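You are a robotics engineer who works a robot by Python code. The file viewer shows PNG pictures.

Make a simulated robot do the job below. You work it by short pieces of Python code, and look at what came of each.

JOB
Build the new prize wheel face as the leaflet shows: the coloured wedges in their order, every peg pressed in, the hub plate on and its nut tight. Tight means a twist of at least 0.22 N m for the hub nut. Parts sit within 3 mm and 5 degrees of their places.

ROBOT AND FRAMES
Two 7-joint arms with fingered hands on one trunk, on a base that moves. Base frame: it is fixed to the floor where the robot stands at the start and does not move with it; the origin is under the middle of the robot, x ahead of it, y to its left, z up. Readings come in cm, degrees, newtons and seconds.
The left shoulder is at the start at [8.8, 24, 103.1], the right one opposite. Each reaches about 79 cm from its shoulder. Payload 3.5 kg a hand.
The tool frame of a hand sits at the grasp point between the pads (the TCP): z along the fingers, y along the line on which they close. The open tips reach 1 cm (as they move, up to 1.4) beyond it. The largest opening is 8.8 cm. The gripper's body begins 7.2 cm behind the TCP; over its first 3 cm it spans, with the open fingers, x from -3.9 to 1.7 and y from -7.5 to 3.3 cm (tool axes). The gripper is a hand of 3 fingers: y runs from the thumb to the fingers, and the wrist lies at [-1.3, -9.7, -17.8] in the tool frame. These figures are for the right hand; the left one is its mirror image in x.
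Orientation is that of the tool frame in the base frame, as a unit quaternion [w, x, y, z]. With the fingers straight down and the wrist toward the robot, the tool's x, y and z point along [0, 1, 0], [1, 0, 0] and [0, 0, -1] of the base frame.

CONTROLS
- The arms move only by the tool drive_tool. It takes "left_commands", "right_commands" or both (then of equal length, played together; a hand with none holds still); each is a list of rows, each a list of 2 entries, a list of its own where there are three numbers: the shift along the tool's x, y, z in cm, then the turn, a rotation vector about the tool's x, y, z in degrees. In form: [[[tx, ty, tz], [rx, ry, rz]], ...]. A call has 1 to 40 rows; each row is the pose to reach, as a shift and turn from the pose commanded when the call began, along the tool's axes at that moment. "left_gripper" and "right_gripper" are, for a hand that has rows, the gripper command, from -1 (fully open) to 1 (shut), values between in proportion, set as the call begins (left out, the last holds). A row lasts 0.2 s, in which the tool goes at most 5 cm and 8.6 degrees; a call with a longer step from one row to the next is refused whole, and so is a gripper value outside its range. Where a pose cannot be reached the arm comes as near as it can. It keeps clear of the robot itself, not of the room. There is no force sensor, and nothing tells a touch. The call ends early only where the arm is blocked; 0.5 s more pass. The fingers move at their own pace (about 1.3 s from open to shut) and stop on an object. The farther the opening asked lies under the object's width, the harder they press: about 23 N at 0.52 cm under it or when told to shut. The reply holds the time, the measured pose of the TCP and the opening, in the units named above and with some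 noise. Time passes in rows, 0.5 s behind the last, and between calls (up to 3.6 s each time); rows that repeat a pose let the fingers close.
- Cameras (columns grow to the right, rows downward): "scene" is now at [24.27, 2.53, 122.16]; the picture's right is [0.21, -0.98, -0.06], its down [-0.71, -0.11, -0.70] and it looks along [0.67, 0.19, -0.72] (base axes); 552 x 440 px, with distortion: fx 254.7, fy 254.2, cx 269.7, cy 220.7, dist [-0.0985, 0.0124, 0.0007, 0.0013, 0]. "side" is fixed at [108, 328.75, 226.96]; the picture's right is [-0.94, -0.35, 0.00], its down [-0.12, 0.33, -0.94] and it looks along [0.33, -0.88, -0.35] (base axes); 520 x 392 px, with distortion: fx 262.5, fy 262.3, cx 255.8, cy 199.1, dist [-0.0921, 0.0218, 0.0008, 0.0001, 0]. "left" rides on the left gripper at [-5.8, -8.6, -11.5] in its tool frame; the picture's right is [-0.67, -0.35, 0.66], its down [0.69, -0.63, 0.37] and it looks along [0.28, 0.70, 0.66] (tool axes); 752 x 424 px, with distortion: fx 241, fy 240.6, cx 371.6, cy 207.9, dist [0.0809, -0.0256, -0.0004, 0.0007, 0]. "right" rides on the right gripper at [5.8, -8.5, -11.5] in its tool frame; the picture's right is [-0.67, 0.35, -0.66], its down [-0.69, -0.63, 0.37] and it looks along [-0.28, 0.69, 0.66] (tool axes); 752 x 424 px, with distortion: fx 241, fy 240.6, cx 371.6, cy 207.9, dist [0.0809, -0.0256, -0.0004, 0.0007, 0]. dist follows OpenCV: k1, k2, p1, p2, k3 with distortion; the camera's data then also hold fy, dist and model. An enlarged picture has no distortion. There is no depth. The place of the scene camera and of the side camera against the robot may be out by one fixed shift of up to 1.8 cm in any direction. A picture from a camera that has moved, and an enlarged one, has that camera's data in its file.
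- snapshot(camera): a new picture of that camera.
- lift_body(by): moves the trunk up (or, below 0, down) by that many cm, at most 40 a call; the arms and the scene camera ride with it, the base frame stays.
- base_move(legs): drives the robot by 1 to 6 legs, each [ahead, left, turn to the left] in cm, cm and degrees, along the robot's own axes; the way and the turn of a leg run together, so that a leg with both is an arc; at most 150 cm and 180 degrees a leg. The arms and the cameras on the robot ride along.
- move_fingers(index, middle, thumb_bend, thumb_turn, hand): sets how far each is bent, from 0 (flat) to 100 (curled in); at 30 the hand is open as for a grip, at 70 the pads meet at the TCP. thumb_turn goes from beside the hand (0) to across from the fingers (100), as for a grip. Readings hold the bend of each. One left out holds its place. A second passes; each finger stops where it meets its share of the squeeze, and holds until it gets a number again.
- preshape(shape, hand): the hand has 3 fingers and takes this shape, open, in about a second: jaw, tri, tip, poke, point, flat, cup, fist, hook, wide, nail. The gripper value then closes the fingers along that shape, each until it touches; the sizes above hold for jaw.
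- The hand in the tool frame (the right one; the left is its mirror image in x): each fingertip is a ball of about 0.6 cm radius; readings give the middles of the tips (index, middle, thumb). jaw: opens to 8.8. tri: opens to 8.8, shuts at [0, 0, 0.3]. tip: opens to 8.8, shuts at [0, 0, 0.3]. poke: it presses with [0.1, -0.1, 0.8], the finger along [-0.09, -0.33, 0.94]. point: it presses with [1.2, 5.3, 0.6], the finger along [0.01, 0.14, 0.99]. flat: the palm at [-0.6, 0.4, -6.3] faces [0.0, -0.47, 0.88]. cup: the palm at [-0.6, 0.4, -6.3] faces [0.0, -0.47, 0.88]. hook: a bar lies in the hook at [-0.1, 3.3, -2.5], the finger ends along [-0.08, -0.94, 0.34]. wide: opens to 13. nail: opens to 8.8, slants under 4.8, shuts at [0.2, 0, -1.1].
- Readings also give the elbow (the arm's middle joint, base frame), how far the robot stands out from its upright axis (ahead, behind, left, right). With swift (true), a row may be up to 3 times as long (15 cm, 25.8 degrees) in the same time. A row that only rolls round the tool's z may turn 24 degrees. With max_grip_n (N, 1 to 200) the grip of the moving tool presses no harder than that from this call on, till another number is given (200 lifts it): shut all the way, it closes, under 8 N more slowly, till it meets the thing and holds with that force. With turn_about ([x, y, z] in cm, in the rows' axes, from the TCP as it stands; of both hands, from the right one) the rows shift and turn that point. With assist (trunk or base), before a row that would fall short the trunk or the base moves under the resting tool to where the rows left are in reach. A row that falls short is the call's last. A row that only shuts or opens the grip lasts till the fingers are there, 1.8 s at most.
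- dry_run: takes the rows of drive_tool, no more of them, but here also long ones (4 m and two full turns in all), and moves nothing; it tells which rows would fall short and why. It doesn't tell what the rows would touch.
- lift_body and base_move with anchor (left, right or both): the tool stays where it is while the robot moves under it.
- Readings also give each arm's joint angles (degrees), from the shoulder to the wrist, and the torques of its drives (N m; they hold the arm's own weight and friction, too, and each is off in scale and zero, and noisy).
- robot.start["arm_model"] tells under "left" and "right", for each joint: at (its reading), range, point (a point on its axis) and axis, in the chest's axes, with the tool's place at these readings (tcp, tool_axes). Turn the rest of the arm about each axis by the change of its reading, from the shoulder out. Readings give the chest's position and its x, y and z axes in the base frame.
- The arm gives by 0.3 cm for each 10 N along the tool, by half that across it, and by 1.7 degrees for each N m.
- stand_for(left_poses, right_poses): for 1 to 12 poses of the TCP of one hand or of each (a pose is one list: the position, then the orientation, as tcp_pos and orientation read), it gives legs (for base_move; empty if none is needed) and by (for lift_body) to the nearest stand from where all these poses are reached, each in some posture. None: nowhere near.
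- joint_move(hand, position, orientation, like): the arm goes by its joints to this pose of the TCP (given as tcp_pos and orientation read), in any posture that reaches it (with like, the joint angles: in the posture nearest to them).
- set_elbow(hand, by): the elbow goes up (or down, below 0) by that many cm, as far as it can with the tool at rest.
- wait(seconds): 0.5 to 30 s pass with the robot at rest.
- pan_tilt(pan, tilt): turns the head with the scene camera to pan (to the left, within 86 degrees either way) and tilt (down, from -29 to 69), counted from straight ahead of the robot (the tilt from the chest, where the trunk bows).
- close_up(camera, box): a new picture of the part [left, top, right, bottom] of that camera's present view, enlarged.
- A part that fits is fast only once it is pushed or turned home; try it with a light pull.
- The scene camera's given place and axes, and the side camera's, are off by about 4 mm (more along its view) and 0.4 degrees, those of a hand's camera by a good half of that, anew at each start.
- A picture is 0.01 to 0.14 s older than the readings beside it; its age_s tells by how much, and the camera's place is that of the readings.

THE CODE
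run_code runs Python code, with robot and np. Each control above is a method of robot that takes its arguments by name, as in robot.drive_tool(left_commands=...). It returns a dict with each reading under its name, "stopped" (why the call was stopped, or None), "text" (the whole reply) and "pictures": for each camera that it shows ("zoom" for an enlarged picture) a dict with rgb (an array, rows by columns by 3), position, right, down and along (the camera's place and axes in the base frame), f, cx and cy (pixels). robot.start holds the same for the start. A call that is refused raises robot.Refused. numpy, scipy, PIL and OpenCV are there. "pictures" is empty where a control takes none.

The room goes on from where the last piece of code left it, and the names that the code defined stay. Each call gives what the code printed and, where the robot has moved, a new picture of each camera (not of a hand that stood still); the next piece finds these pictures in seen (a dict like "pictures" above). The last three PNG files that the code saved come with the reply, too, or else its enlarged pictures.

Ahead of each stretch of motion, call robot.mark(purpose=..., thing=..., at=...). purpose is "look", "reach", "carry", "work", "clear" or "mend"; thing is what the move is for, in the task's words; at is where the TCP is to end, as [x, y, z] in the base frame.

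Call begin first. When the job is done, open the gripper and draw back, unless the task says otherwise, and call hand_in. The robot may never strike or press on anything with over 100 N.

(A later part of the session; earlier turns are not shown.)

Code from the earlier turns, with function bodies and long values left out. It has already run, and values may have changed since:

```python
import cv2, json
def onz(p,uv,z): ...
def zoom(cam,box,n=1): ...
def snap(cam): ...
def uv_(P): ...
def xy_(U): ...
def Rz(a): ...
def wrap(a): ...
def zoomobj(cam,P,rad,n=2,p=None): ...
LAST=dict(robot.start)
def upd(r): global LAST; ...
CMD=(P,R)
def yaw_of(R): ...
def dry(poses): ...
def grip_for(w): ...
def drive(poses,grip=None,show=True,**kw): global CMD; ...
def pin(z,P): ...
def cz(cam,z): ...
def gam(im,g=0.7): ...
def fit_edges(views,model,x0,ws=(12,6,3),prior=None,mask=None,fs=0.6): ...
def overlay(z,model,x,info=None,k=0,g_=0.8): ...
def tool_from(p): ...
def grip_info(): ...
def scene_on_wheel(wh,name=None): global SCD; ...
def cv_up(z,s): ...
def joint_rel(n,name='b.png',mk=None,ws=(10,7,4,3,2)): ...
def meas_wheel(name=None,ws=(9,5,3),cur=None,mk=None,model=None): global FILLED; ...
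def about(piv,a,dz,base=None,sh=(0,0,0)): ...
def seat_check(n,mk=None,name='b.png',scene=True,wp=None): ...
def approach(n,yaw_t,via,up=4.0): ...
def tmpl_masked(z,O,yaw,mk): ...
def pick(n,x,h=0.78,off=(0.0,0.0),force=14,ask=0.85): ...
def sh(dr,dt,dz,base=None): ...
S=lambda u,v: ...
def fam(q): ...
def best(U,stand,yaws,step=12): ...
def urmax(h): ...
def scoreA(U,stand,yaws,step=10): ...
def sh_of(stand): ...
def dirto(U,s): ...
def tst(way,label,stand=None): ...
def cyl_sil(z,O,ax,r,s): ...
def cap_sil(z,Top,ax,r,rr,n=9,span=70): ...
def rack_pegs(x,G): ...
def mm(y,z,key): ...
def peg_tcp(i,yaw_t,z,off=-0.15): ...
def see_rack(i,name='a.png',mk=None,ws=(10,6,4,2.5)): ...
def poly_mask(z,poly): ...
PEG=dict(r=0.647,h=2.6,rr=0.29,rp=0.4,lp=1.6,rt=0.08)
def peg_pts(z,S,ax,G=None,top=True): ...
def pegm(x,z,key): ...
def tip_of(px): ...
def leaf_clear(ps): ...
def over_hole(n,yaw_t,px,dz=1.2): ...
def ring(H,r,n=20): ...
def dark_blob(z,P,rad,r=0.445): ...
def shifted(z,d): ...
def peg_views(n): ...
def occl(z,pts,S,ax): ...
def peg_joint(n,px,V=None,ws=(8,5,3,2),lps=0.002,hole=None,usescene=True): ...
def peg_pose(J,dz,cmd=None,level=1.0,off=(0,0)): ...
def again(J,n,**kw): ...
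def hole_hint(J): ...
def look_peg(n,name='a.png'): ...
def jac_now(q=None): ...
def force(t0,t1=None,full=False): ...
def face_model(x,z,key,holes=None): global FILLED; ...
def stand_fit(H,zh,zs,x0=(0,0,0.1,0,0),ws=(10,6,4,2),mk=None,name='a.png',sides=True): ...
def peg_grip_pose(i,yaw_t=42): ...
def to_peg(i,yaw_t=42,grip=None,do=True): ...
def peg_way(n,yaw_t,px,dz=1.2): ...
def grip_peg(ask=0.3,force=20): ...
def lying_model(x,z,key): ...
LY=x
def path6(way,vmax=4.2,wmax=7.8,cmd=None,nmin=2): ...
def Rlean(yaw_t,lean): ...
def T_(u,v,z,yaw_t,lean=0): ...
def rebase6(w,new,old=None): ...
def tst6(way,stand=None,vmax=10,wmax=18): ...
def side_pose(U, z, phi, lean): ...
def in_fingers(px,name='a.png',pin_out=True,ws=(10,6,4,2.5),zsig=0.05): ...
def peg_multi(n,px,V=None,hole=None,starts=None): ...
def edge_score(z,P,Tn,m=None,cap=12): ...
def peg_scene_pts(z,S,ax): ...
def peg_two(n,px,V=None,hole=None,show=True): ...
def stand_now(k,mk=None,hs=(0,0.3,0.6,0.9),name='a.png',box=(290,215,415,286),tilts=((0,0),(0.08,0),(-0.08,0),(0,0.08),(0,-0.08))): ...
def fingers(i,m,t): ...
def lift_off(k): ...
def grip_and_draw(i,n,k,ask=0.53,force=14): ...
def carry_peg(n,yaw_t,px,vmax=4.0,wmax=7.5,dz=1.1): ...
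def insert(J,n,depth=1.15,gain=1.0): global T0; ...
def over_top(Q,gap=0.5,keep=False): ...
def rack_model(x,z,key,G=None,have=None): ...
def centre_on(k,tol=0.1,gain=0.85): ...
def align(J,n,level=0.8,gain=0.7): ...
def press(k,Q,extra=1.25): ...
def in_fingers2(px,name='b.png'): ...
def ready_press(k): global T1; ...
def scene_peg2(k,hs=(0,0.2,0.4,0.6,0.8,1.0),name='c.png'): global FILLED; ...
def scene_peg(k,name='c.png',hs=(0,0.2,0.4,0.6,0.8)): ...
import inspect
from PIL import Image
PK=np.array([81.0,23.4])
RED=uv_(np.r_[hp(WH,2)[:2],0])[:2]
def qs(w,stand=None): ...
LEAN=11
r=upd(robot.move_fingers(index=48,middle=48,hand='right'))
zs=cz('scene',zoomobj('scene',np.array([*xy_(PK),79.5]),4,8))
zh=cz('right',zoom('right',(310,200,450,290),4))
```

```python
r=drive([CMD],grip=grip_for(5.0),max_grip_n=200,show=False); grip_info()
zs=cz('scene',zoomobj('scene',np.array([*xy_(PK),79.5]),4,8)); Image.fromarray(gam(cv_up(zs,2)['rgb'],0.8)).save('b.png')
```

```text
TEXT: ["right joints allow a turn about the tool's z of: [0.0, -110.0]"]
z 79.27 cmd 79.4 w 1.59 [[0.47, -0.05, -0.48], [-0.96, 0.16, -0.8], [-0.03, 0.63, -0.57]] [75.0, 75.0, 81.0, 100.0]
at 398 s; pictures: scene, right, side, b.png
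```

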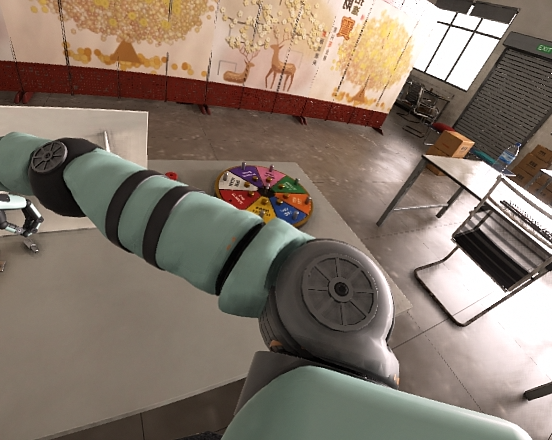

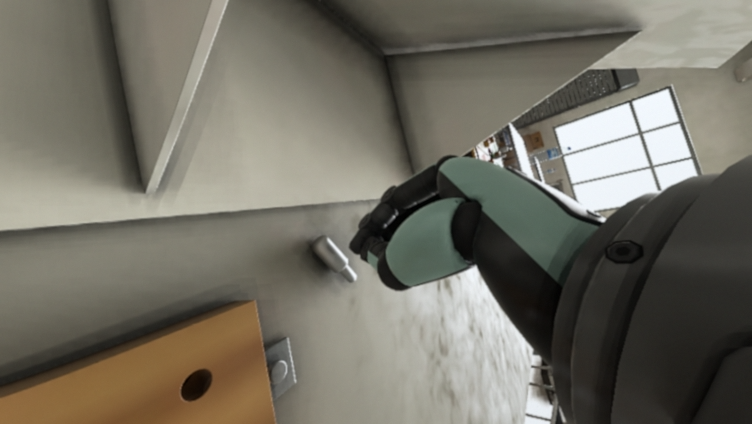

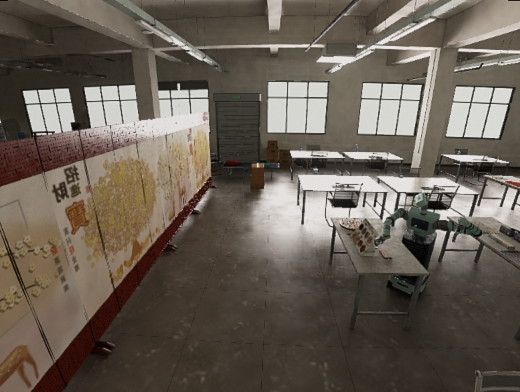

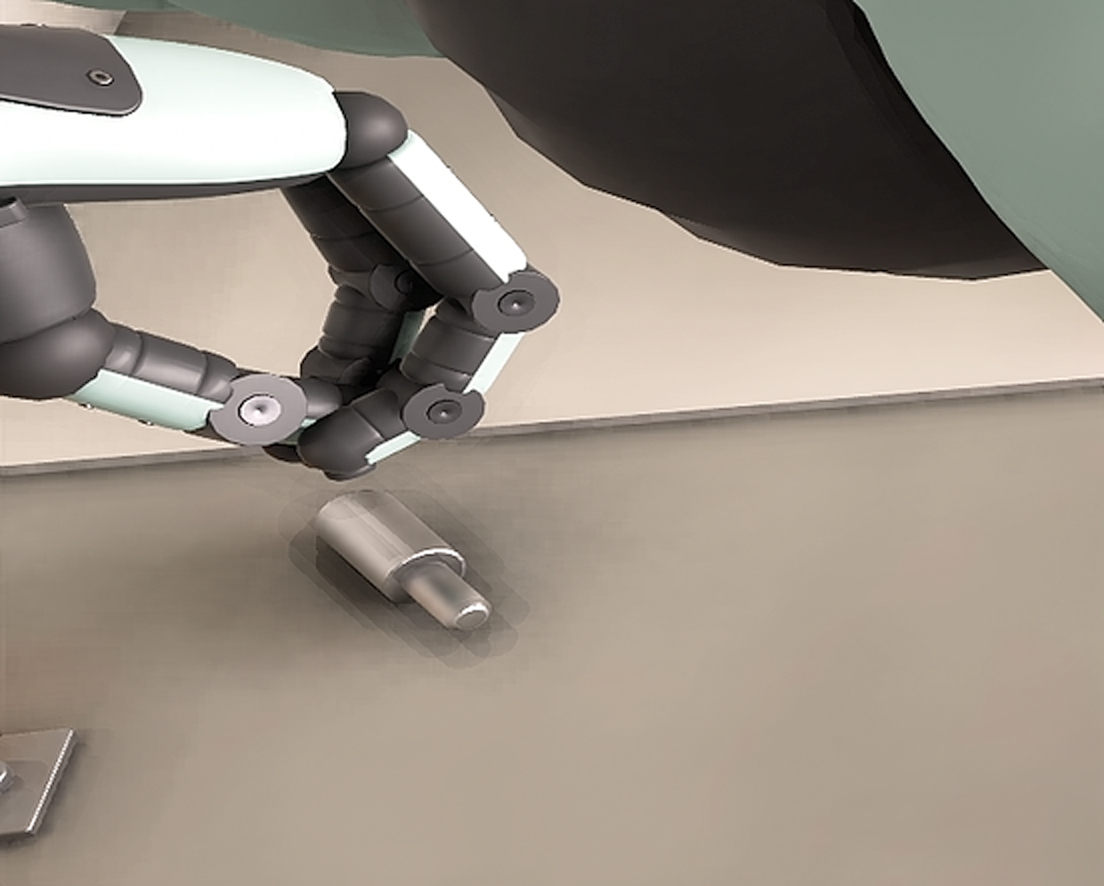

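```python
p=snap('right')
for px in [(256,301),(272,420),(2,385)]: print('rack',uv_(onz(p,np.array(px,float),78.36)))
for px in [(146,192),(2,230),(395,199)]: print('foot/fin',uv_(onz(p,np.array(px,float),76.6)))
Pt,Rt=tool_from(p)
for nm,t in dict(thumb_open=[0,-5.7,0.9],index_open=[0.5,6,0.9],point=[1.2,5.8,1.0]).items(): print(nm,uv_(Pt+Rt@t))
r=upd(robot.preshape(shape='point',hand='right')); grip_info(); print(r['stopped'])
zs=cz('scene',zoomobj('scene',np.array([*xy_(PK),79.5]),4,8)); Image.fromarray(gam(cv_up(zs,2)['rgb'],0.8)).save('b.png')
```

```text
rack [80.14 29.6  78.36]
rack [75.4  29.82 78.36]
rack [80.57 35.79 78.36]
foot/fin [85.67 32.05 76.6 ]
foot/fin [84.63 35.41 76.6 ]
foot/fin [84.2  12.75 76.6 ]
thumb_open [77.2  27.95 78.56]
index_open [84.31 18.64 78.52]
point [84.74 19.19 78.29]
z 79.27 cmd 79.4 w 0.03 [[1.08, 5.35, -0.02], [-0.81, -0.69, -4.43], [1.49, 2.81, -2.28]] [28.0, 96.0, 100.0, 61.0]
None
at 401 s; pictures: scene, right, side, b.png
```

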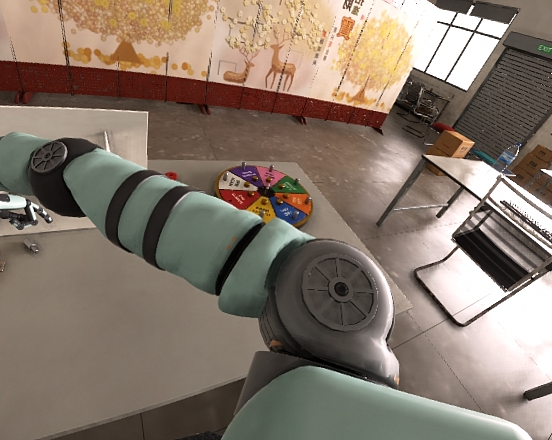

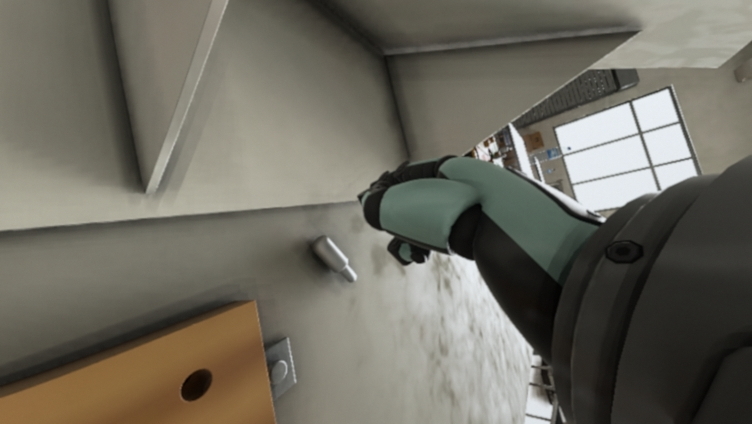

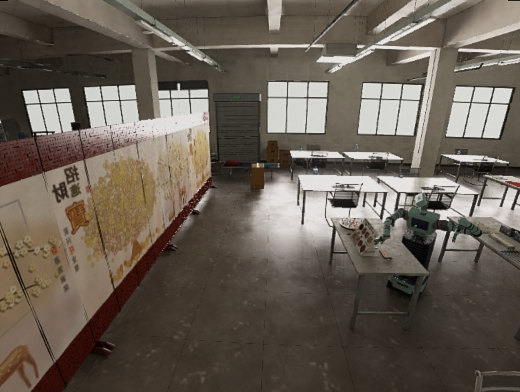

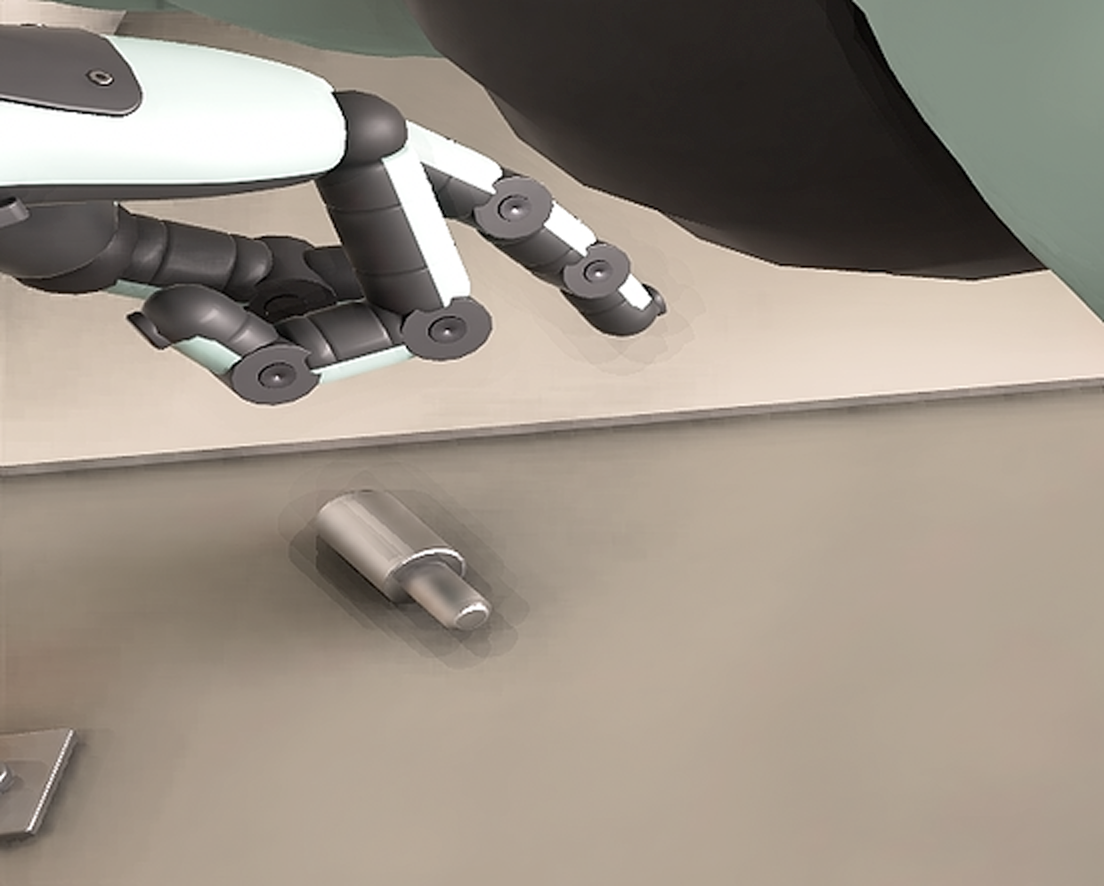

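```python
r=upd(robot.preshape(shape='jaw',hand='right')); grip_info(); print(r['stopped'])
p=snap('right'); Pt,Rt=tool_from(p)
zh=cz('right',zoom('right',(275,222,400,293),6))
zs=cz('scene',zoomobj('scene',np.array([*xy_(PK),77.0]),4,8))
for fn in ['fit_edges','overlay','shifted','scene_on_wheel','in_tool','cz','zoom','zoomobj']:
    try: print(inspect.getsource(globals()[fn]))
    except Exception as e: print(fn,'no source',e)
res=[]
for dx in (-0.3,0,0.3):
  for dy in (-0.3,0,0.3):
    x,info=fit_edges([zh],lying_model,np.array(LY)+[dx,dy,0,0],ws=(14,8,4,3),prior=lambda y:np.r_[(y[3]-77.0)/0.3])
    res.append((edge_score(zh,*lying_model(x,zh,None)[:2]),x,info))
res.sort(key=lambda r:-r[0]); print([(round(float(s),1),y.round(2).tolist(),i['inl']) for s,y,i in res[:4]])
xh=res[0][1]; Image.fromarray(overlay(zh,lying_model,xh)).save('a.png')
xs,info=fit_edges([zs],lying_model,np.array(LY),ws=(9,5,3),prior=lambda y:np.r_[(y[3]-77.0)/0.05]); print(xs,info['inl'],info['rms'])
Image.fromarray(cv2.resize(overlay(zs,lying_model,xs),None,fx=2,fy=2)).save('b.png')
```

```text
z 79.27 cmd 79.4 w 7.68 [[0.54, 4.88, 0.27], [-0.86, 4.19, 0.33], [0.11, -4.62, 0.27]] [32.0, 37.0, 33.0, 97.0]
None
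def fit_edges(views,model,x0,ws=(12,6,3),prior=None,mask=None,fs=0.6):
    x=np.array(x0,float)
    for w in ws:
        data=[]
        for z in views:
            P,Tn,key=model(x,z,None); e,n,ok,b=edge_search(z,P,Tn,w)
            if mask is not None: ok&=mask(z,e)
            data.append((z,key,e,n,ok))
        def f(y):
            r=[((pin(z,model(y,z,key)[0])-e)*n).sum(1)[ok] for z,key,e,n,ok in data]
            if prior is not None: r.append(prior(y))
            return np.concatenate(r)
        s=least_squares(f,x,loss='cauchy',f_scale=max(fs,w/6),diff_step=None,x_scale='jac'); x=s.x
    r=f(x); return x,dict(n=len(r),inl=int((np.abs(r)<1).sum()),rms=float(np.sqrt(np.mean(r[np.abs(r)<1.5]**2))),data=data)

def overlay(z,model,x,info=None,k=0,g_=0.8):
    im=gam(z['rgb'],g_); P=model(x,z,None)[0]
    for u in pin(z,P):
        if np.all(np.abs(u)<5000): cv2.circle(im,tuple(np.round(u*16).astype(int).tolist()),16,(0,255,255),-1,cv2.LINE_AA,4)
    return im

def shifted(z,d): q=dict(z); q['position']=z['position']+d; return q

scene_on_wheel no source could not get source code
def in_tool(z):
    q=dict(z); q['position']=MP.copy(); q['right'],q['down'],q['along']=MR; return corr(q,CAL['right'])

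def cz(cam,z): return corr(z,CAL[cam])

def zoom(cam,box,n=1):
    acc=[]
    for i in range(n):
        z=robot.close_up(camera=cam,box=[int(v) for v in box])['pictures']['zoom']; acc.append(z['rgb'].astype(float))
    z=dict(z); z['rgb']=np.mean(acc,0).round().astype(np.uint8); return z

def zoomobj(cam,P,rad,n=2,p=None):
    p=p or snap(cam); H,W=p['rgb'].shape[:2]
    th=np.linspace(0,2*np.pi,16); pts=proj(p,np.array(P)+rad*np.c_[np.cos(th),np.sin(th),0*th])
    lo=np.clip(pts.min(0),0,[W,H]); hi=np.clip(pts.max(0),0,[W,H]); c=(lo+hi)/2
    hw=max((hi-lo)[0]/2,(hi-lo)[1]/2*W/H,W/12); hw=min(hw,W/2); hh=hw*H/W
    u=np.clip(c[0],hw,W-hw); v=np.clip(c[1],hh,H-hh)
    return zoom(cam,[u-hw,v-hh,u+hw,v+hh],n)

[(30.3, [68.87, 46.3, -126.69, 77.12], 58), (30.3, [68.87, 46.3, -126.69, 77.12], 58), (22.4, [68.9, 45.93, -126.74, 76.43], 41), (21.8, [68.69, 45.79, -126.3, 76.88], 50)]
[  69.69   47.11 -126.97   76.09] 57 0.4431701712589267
at 405 s; pictures: scene, right, side, a.png, b.png
```

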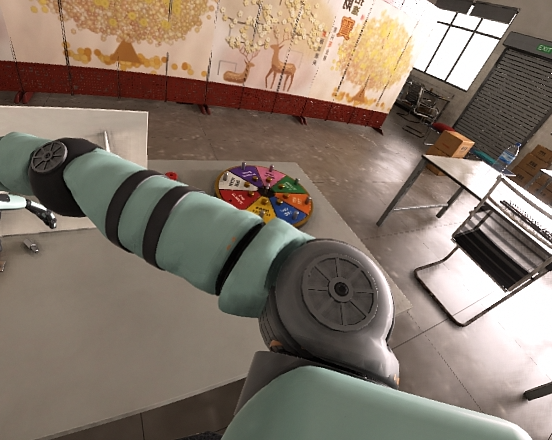

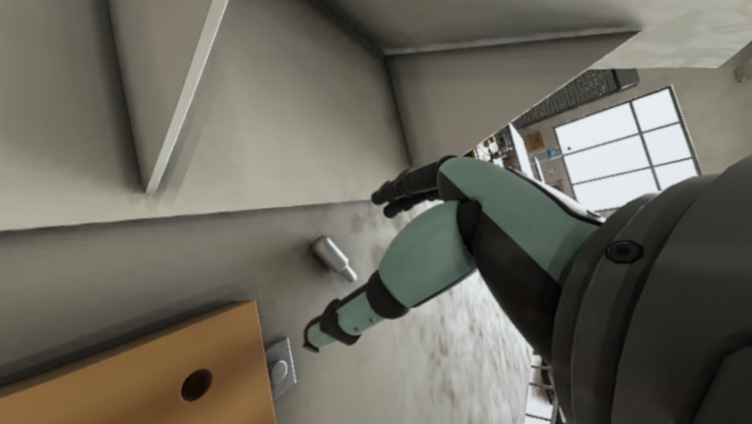

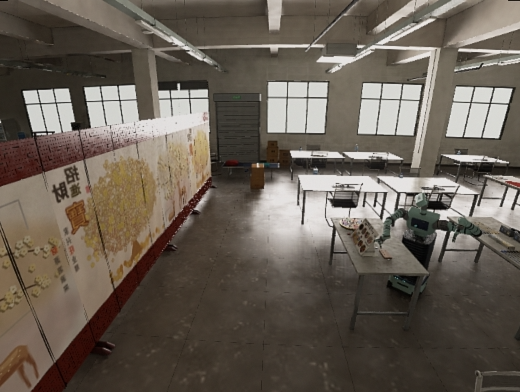

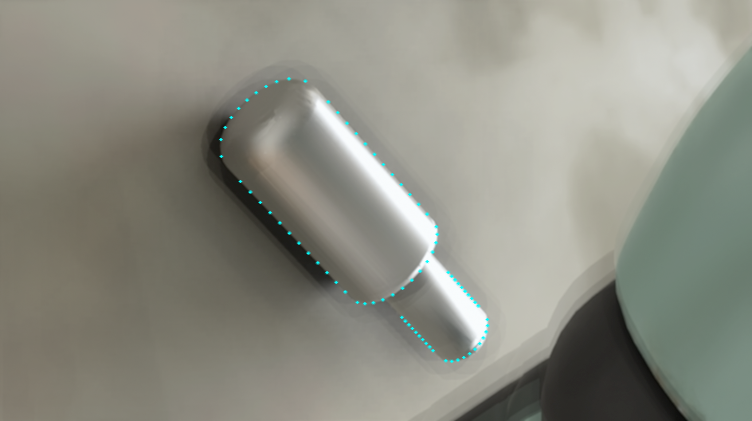

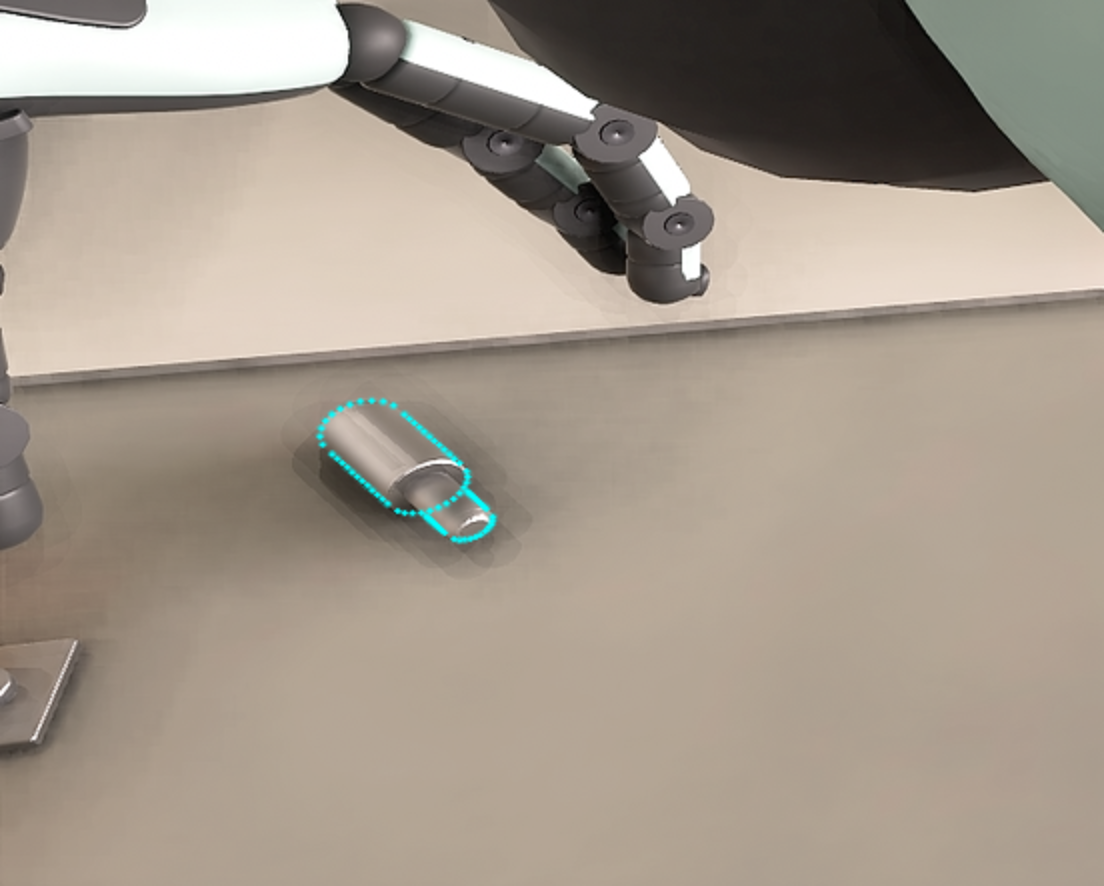

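```python
def lying_target(x,lean,up=0.2,along=0.2):
    d=-(Rz(x[2])@[1,0,0]); S=np.array([x[0],x[1],x[3]]); A=S+d*(1.3+along)
    yaw_b=wrap(x[2]+180-90); R=Rlean(yaw_b-18,lean); return A-R@[0,0,up],R
Pg,Rg=lying_target(xh,LEAN); print(uv_(Pg),yaw_of(Rg)-18, 'now',uv_(Pt))
Pc=CMD[0]+(Pg-Pt); print('cmd',uv_(Pc))
ps=[(Pc+[0,0,h],Rg) for h in (1.8,1.5,1.1,0.7,0.3,0.05)]
d=dry(ps+[(Pc-[0,0,0.3],Rg)]); print(d); assert d.startswith('every row')
robot.mark(purpose='mend',thing='peg',at=[float(v) for v in Pc])
T0=LAST['right_joint torques']
r=drive(ps,grip=grip_for(2.7),max_grip_n=14); print('force',force(T0)[0])
def see_lying(x0,mk=None):
    p=snap('right'); Pt,Rt=tool_from(p)
    zh=cz('right',zoom('right',(300,215,425,286),6)); res=[]
    for dx in (-0.12,0,0.12):
      for dy in (-0.12,0,0.12):
        x,info=fit_edges([zh],lying_model,np.array(x0)+[dx,dy,0,0],ws=(9,5,3),mask=mk,prior=lambda y:np.r_[(y[3]-x0[3])/0.15])
        res.append((edge_score(zh,*lying_model(x,zh,None)[:2],mk),x,info))
    res.sort(key=lambda r:-r[0]); print([(round(float(s),1),y.round(2).tolist(),i['inl']) for s,y,i in res[:4]])
    x=res[0][1]; Image.fromarray(overlay(zh,lying_model,x)).save('a.png')
    d=-(Rz(x[2])@[1,0,0]); print('head middle in tool',Rt.T@(np.array([x[0],x[1],x[3]])+1.3*d-Pt),'dir',Rt.T@d)
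    zs=cz('scene',zoomobj('scene',np.array([*xy_(PK),77.5]),4,8)); Image.fromarray(gam(cv_up(zs,3)['rgb'],0.8)[350:950,250:1050]).save('b.png')
    return x,Pt,Rt
x2,Pt,Rt=see_lying(xh)
```

```text
[81.07 23.64 77.31] -54.685059690366074 now [80.61 23.38 79.48]
cmd [81.46 23.66 77.24]
every row is in reach
TEXT: ["right joints allow a turn about the tool's z of: [0.0, -110.0]"]
meas-cmd [-0.01 -0.05 -0.18] [-0.37 -0.01  0.09]
t 409.0 tcp [70.15 47.62 77.11] uv [81.43 23.61] yaw(base) -36.6 w 2.62 base [16.59 -4.53 45.  ] elbow [ 62.   9. 102.] chest z 104.1 
 q [101.1, 24.4, -104.6, 24.1, -134.5, 125.7, -109.6] tq [19.99, 2.85, 1.56, -3.22, -0.21, -0.16, 0.11] 
 tips [[0.5, 1.8, 0.3], [-0.92, 2.01, 0.24], [0.0, -1.9, 0.23]] [59.0, 58.0, 59.0, 100.0]
force [-0.78  0.14  0.29]
[(13.4, [69.12, 46.03, -125.47, 76.9], 23), (12.9, [69.09, 46.11, -125.82, 76.98], 23), (11.5, [69.13, 45.81, -127.38, 76.62], 17), (9.6, [68.87, 46.33, -130.07, 76.94], 17)]
head middle in tool [-0.46  0.15  0.61] dir [ 0.98 -0.02 -0.2 ]
at 409 s; pictures: scene, right, side, a.png, b.png
```

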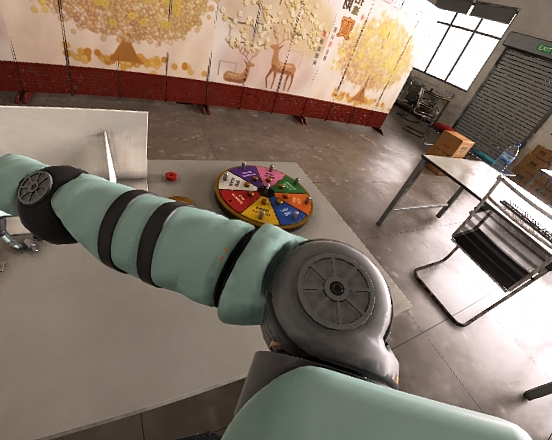

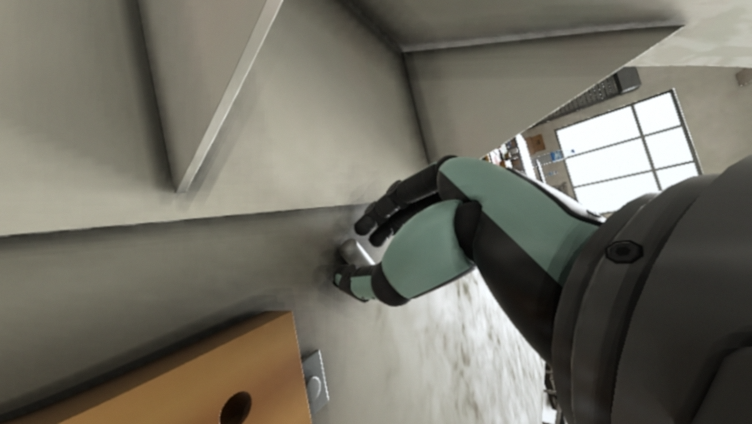

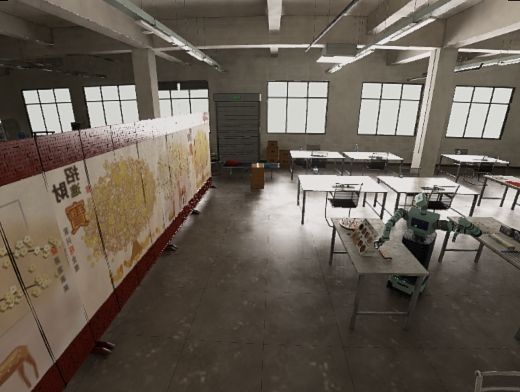

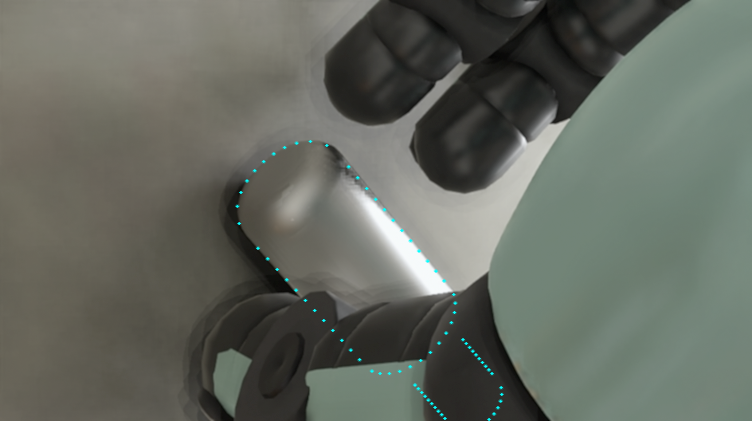

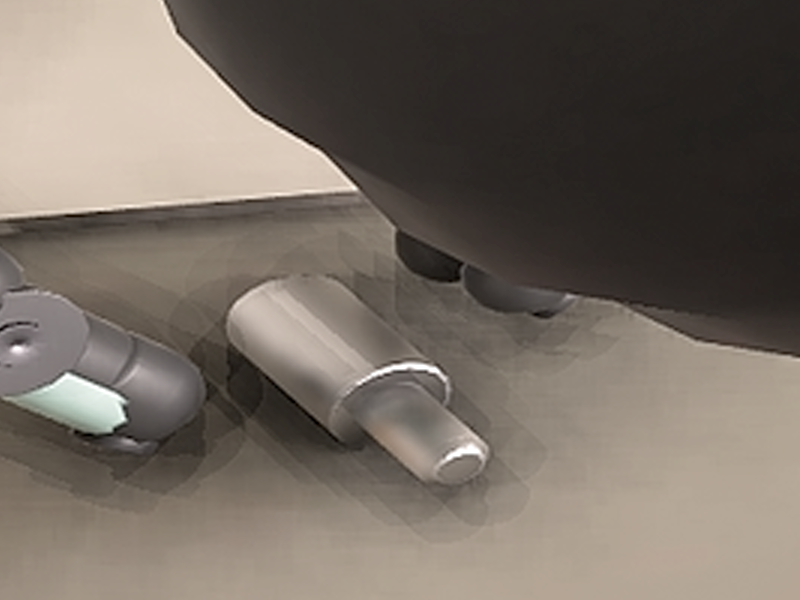

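```python
for i in range(4):
    p=snap('right'); Pt,Rt=tool_from(p); print(uv_(Pt),round(yaw_of(Rt)-18,2))
d=-(Rz(xh[2])@[1,0,0]); print('by earlier fit: head middle in tool',Rt.T@(np.array([xh[0],xh[1],xh[3]])+1.3*d-Pt),Rt.T@d)
zh=cz('right',zoom('right',(300,215,425,286),6))
mk=lambda z,uv: (uv[:,1]<280)&(uv[:,0]<450)
for zz in (76.9,77.0,77.12,77.25):
    m=lambda x,z,key: lying_model(np.r_[x,zz],z,key)
    x,info=fit_edges([zh],m,xh[:3],ws=(14,9,5,3),mask=mk,prior=lambda y:np.r_[(y[2]-xh[2])/0.3])
    d=-(Rz(x[2])@[1,0,0]); print(zz,x.round(2),info['inl'],round(info['rms'],2),'in tool',Rt.T@(np.array([x[0],x[1],zz])+1.3*d-Pt))
Image.fromarray(overlay(zh,lying_model,xh)).save('a.png')
```

```text
[81.38 23.65 77.41] -54.57
[81.38 23.65 77.41] -54.57
[81.38 23.65 77.41] -54.57
[81.38 23.65 77.41] -54.57
by earlier fit: head middle in tool [-0.44 -0.17  0.38] [ 0.98  0.   -0.2 ]
76.9 [  68.9    46.27 -129.31] 16 0.53 in tool [-0.4  -0.08  0.6 ]
77.0 [  68.86   46.38 -129.93] 13 0.56 in tool [-0.36 -0.16  0.49]
77.12 [  69.03   46.26 -126.69] 20 0.46 in tool [-0.37 -0.02  0.37]
77.25 [  68.99   46.4  -127.26] 19 0.45 in tool [-0.32 -0.13  0.22]
at 409 s; pictures: a.png
```

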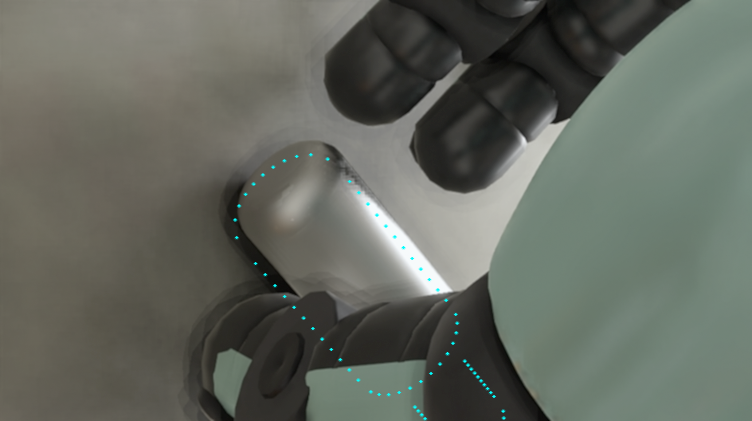

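```python
d=-(Rz(xh[2])@[1,0,0]); P,R=CMD
tgt=(P-0.17*d-[0,0,0.06]+R@[0,-0.04,0],R)
robot.mark(purpose='mend',thing='peg',at=[float(v) for v in tgt[0]])
r=drive([tgt,tgt,tgt,tgt],grip=grip_for(0.55),max_grip_n=14,show=False); grip_info(); print('force',force(T0)[0])
def look_ly():
    zh=cz('right',zoom('right',(300,215,425,286),6)); Image.fromarray(gam(zh['rgb'],0.7)).save('a.png')
    zs=cz('scene',zoomobj('scene',CMD[0],4,8)); Image.fromarray(gam(cv_up(zs,3)['rgb'],0.8)[350:950,250:1250]).save('b.png')
look_ly()
```

```text
TEXT: ["right joints allow a turn about the tool's z of: [0.0, -110.0]"]
z 77.09 cmd 77.23 w 1.22 [[0.4, 1.07, 0.3], [-0.9, 1.04, 0.16], [-0.06, -0.94, 0.12]] [67.0, 67.0, 65.0, 100.0]
force [-0.08  0.44 -0.19]
at 410 s; pictures: scene, right, side, a.png, b.png
```

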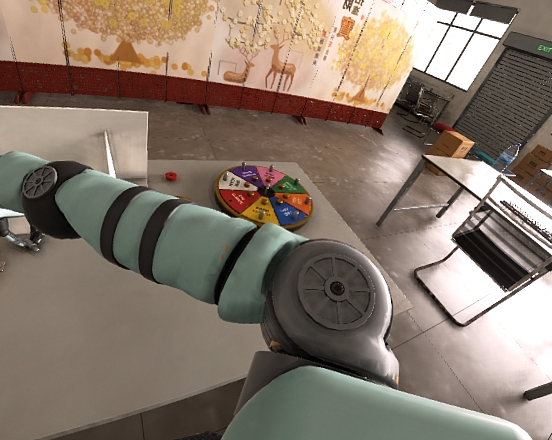

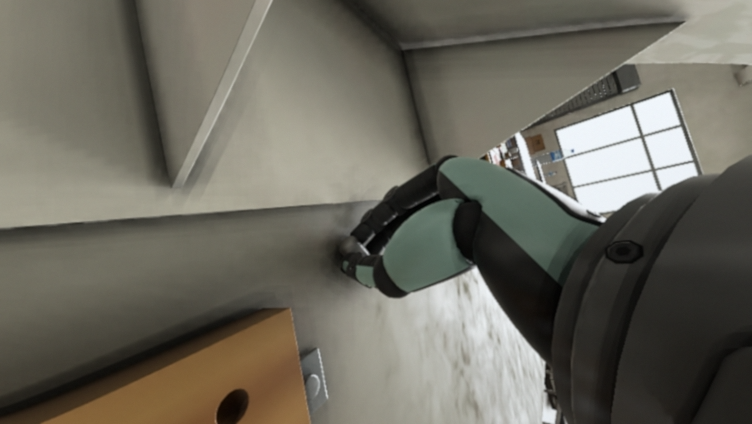

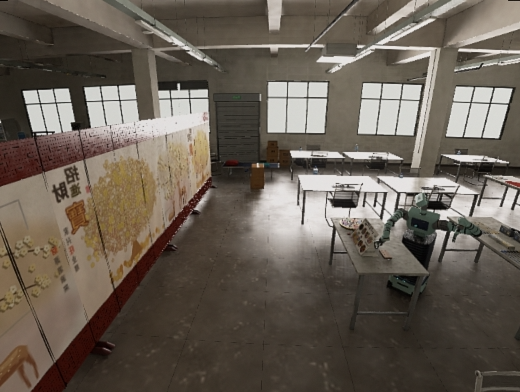

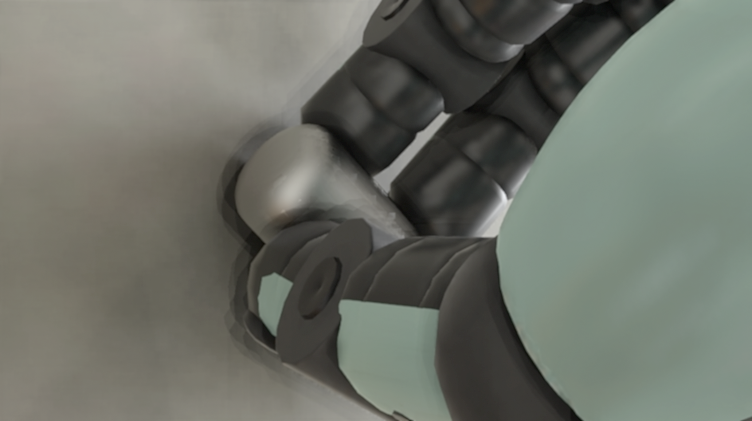

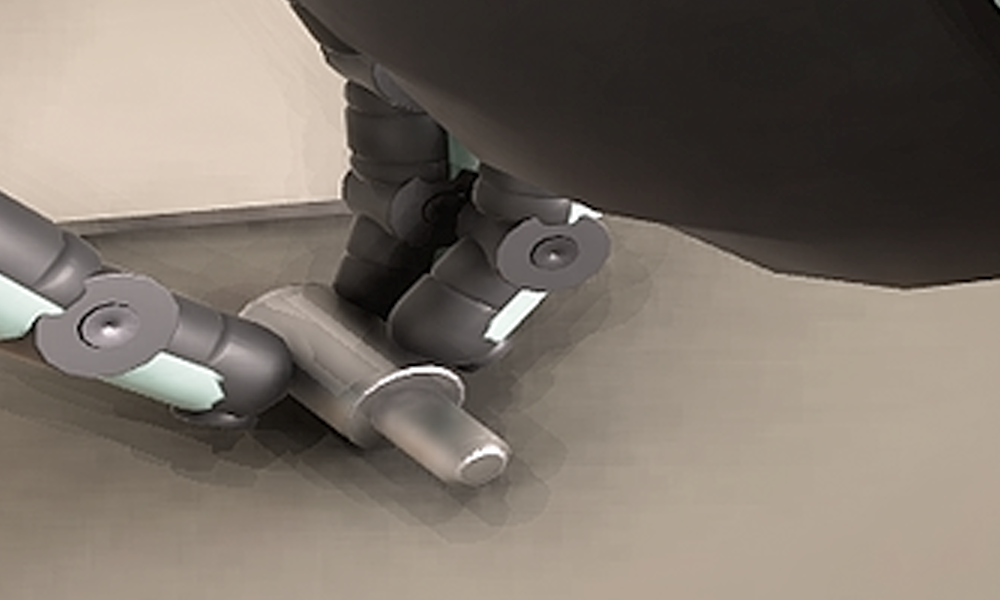

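```python
P,R=CMD; b=np.array([*xy_([-1,-1]),0])
ps=[(P+[0,0,0.5],R),(P+[0,0,1.2]+0.2*b,R),(P+[0,0,1.9]+0.9*b,R),(P+[0,0,2.2]+1.8*b,R)]
robot.mark(purpose='carry',thing='peg',at=[float(v) for v in np.array([*xy_(RED),83.0])])
r=drive(ps,show=False); grip_info(); look_ly()
```

```text
TEXT: ["right joints allow a turn about the tool's z of: [10.0, -110.0]"]
z 79.35 cmd 79.43 w 0.94 [[0.47, 0.85, 0.28], [-0.88, 0.91, 0.2], [0.0, -0.88, 0.19]] [68.0, 68.0, 66.0, 100.0]
at 412 s; pictures: scene, right, side, a.png, b.png
```

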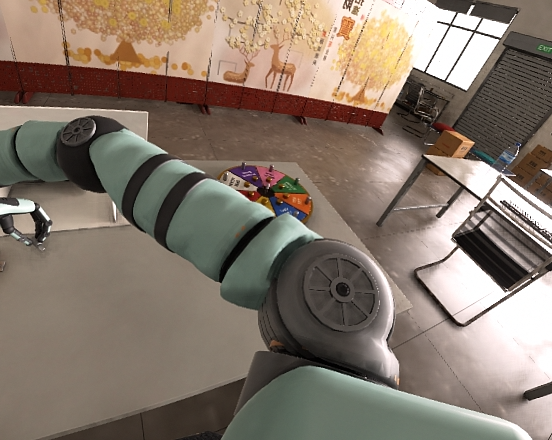

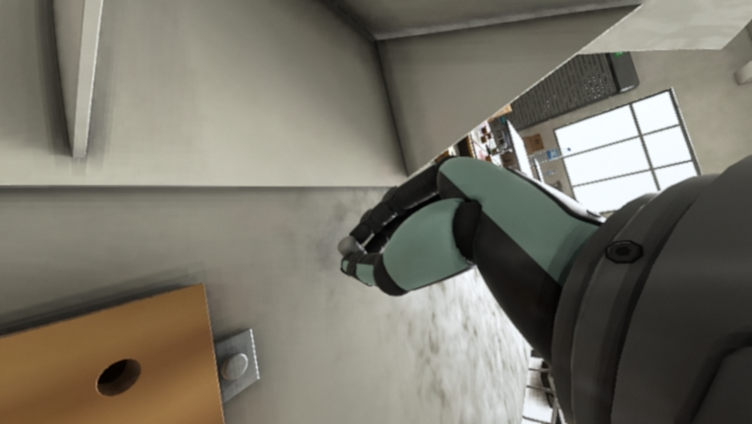

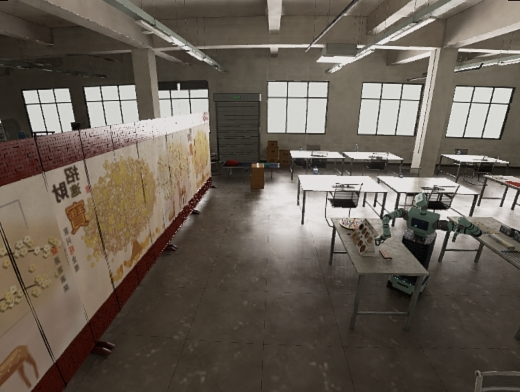

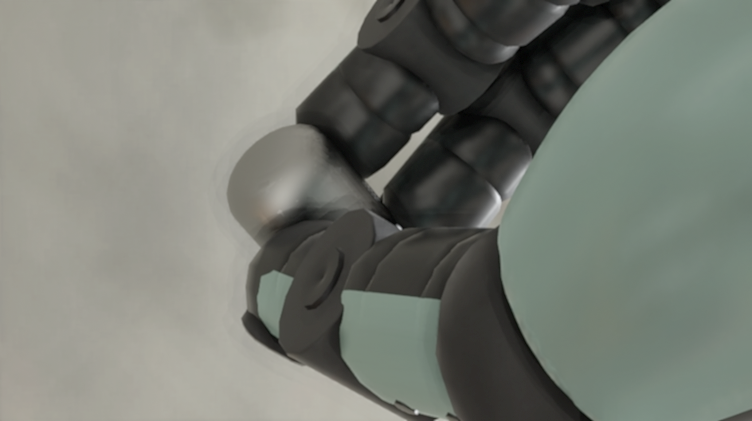

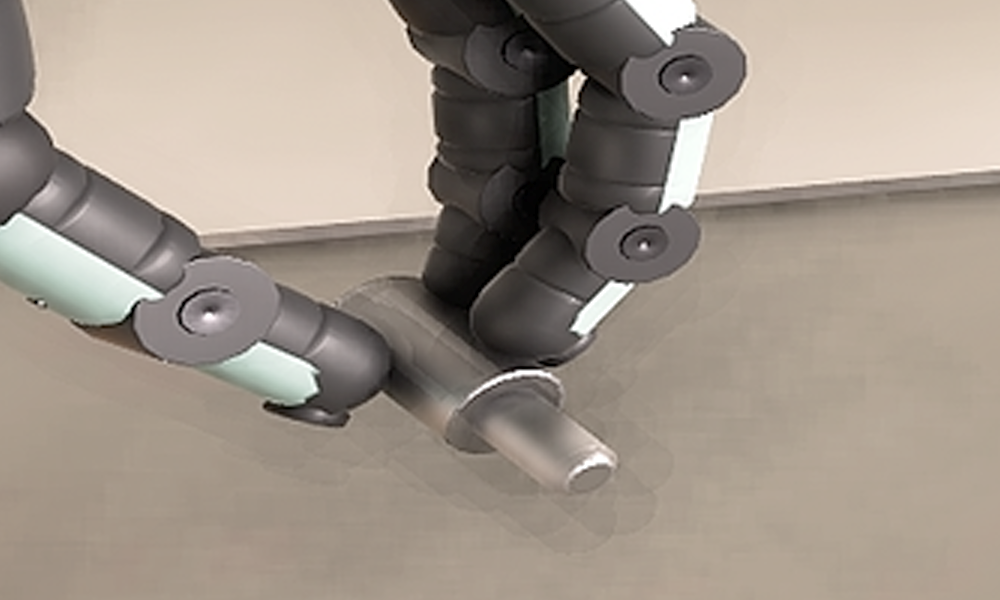

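```python
r=robot.snapshot(camera='right'); print({k:r[k] for k in r if k in('time_s','right_grip_width','right_fingertips','right_bend')})
p=r['pictures']['right']; Pt,Rt=tool_from(p)
zh=cz('right',zoom('right',(300,215,425,286),6)); zs=cz('scene',zoomobj('scene',CMD[0],4,8))
def side_model_w(Pt,Rt):
    def m(x,z,key):
        ax=np.array([-1.0,x[3],x[4]]); ax/=np.linalg.norm(ax)
        return (*peg_pts(z,Pt+Rt@x[:3],Rt@ax),None)
    return m
m=side_model_w(Pt,Rt)
poly=np.array([(0,0),(300,0),(300,120),(325,128),(375,185),(370,205),(290,215),(255,250),(0,421)],np.int32)
Mh=np.zeros(zh['rgb'].shape[:2],np.uint8); cv2.fillPoly(Mh,[poly],1)
def mk2(z,uv):
    if z is zh:
        u=np.round(uv).astype(int); return Mh[u[:,1].clip(0,420),u[:,0].clip(0,751)]>0
    return np.ones(len(uv),bool)
res=[]
for dz in (0.2,0.5,0.8):
  for dy in (-0.15,0,0.15):
    for tz in (0.1,0.2,0.3):
        x,info=fit_edges([zh,zs],m,[-1.5,dy,dz+0.26,0,tz],ws=(9,5,3),mask=mk2)
        res.append((edge_score(zh,*m(x,zh,None)[:2],mk2)+edge_score(zs,*m(x,zs,None)[:2]),x,info))
res.sort(key=lambda r:-r[0]); print([(round(float(s),1),y.round(2).tolist(),i['inl']) for s,y,i in res[:4]])
x=res[0][1]; ax=np.array([-1.0,x[3],x[4]])
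for xx in (0.5,0,-0.9): print('axis at x',xx,x[:3]-ax*(xx-x[0]))
Image.fromarray(overlay(zh,m,x)).save('a.png'); z3=cv_up(zs,3); Image.fromarray(overlay(z3,m,x)[350:950,250:1250]).save('b.png')
```

```text
{}
[(53.3, [-1.39, 0.01, 0.66, 0.02, 0.27], 47), (51.6, [-1.31, -0.06, 0.44, 0.05, 0.26], 50), (47.8, [-1.4, -0.05, 0.47, 0.01, 0.15], 48), (45.8, [-1.34, -0.01, 0.67, 0.06, 0.3], 48)]
axis at x 0.5 [ 0.5  -0.02  0.16]
axis at x 0 [ 0.   -0.01  0.29]
axis at x -0.9 [-0.9   0.    0.53]
at 412 s; pictures: a.png, b.png
```

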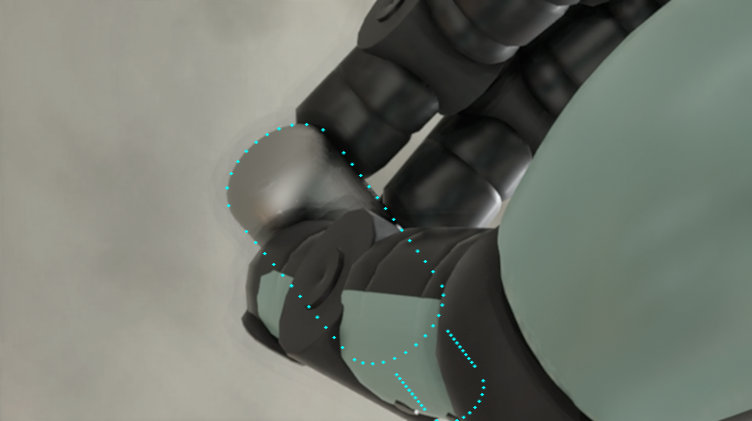

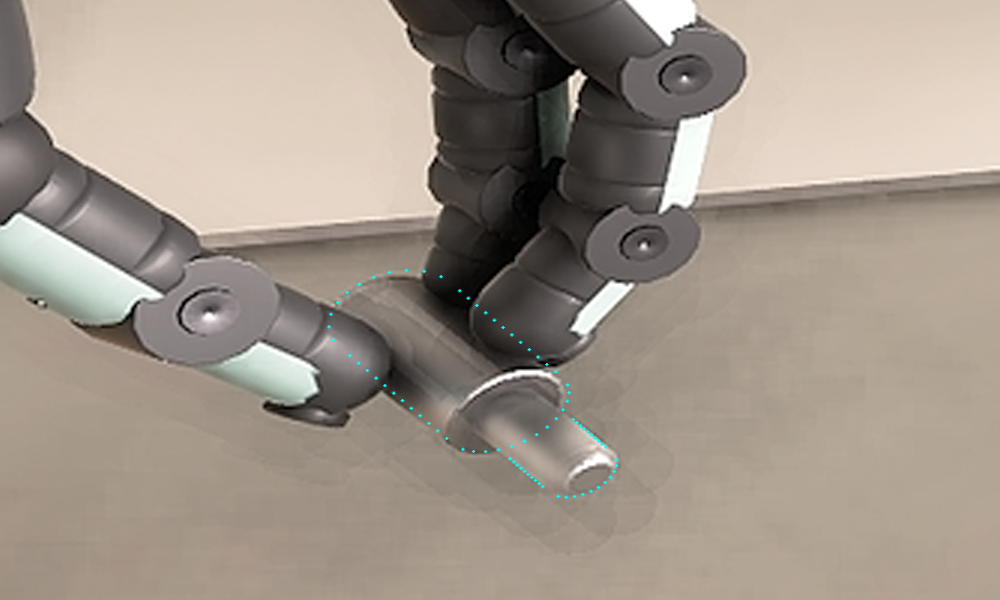

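```python
print(PEG)
zs=cz('scene',zoomobj('scene',CMD[0],4,24)); zh=cz('right',zoom('right',(300,215,425,286),16))
c=pin(zs,Pt+Rt@np.array([-1.0,0,0.55]))[0]; print(c)
K=8; x0,y0=int(c[0]-65),int(c[1]-50)
def crop_s(z,K=8,x0=x0,y0=y0,w=130,h=100):
    q=dict(z); im=z['rgb'][y0:y0+h,x0:x0+w]; q['rgb']=cv2.resize(im,None,fx=K,fy=K,interpolation=cv2.INTER_CUBIC)
    q['f']=z['f']*K; q['cx']=(z['cx']-x0+0.5)*K-0.5; q['cy']=(z['cy']-y0+0.5)*K-0.5; return q
z8=crop_s(zs); im=z8['rgb'].astype(float); im=np.clip((im-50)*255/130,0,255).astype(np.uint8); Image.fromarray(im).save('b.png')
im=zh['rgb'][90:290,200:450].astype(float); im=np.clip((im-20)*255/170,0,255).astype(np.uint8); Image.fromarray(cv2.resize(im,None,fx=4,fy=4,interpolation=cv2.INTER_CUBIC)).save('a.png')
```

```text
{'r': 0.647, 'h': 2.6, 'rr': 0.29, 'rp': 0.377, 'lp': 1.5, 'rt': 0.08}
[245.72 247.56]
at 412 s; pictures: b.png, a.png
```

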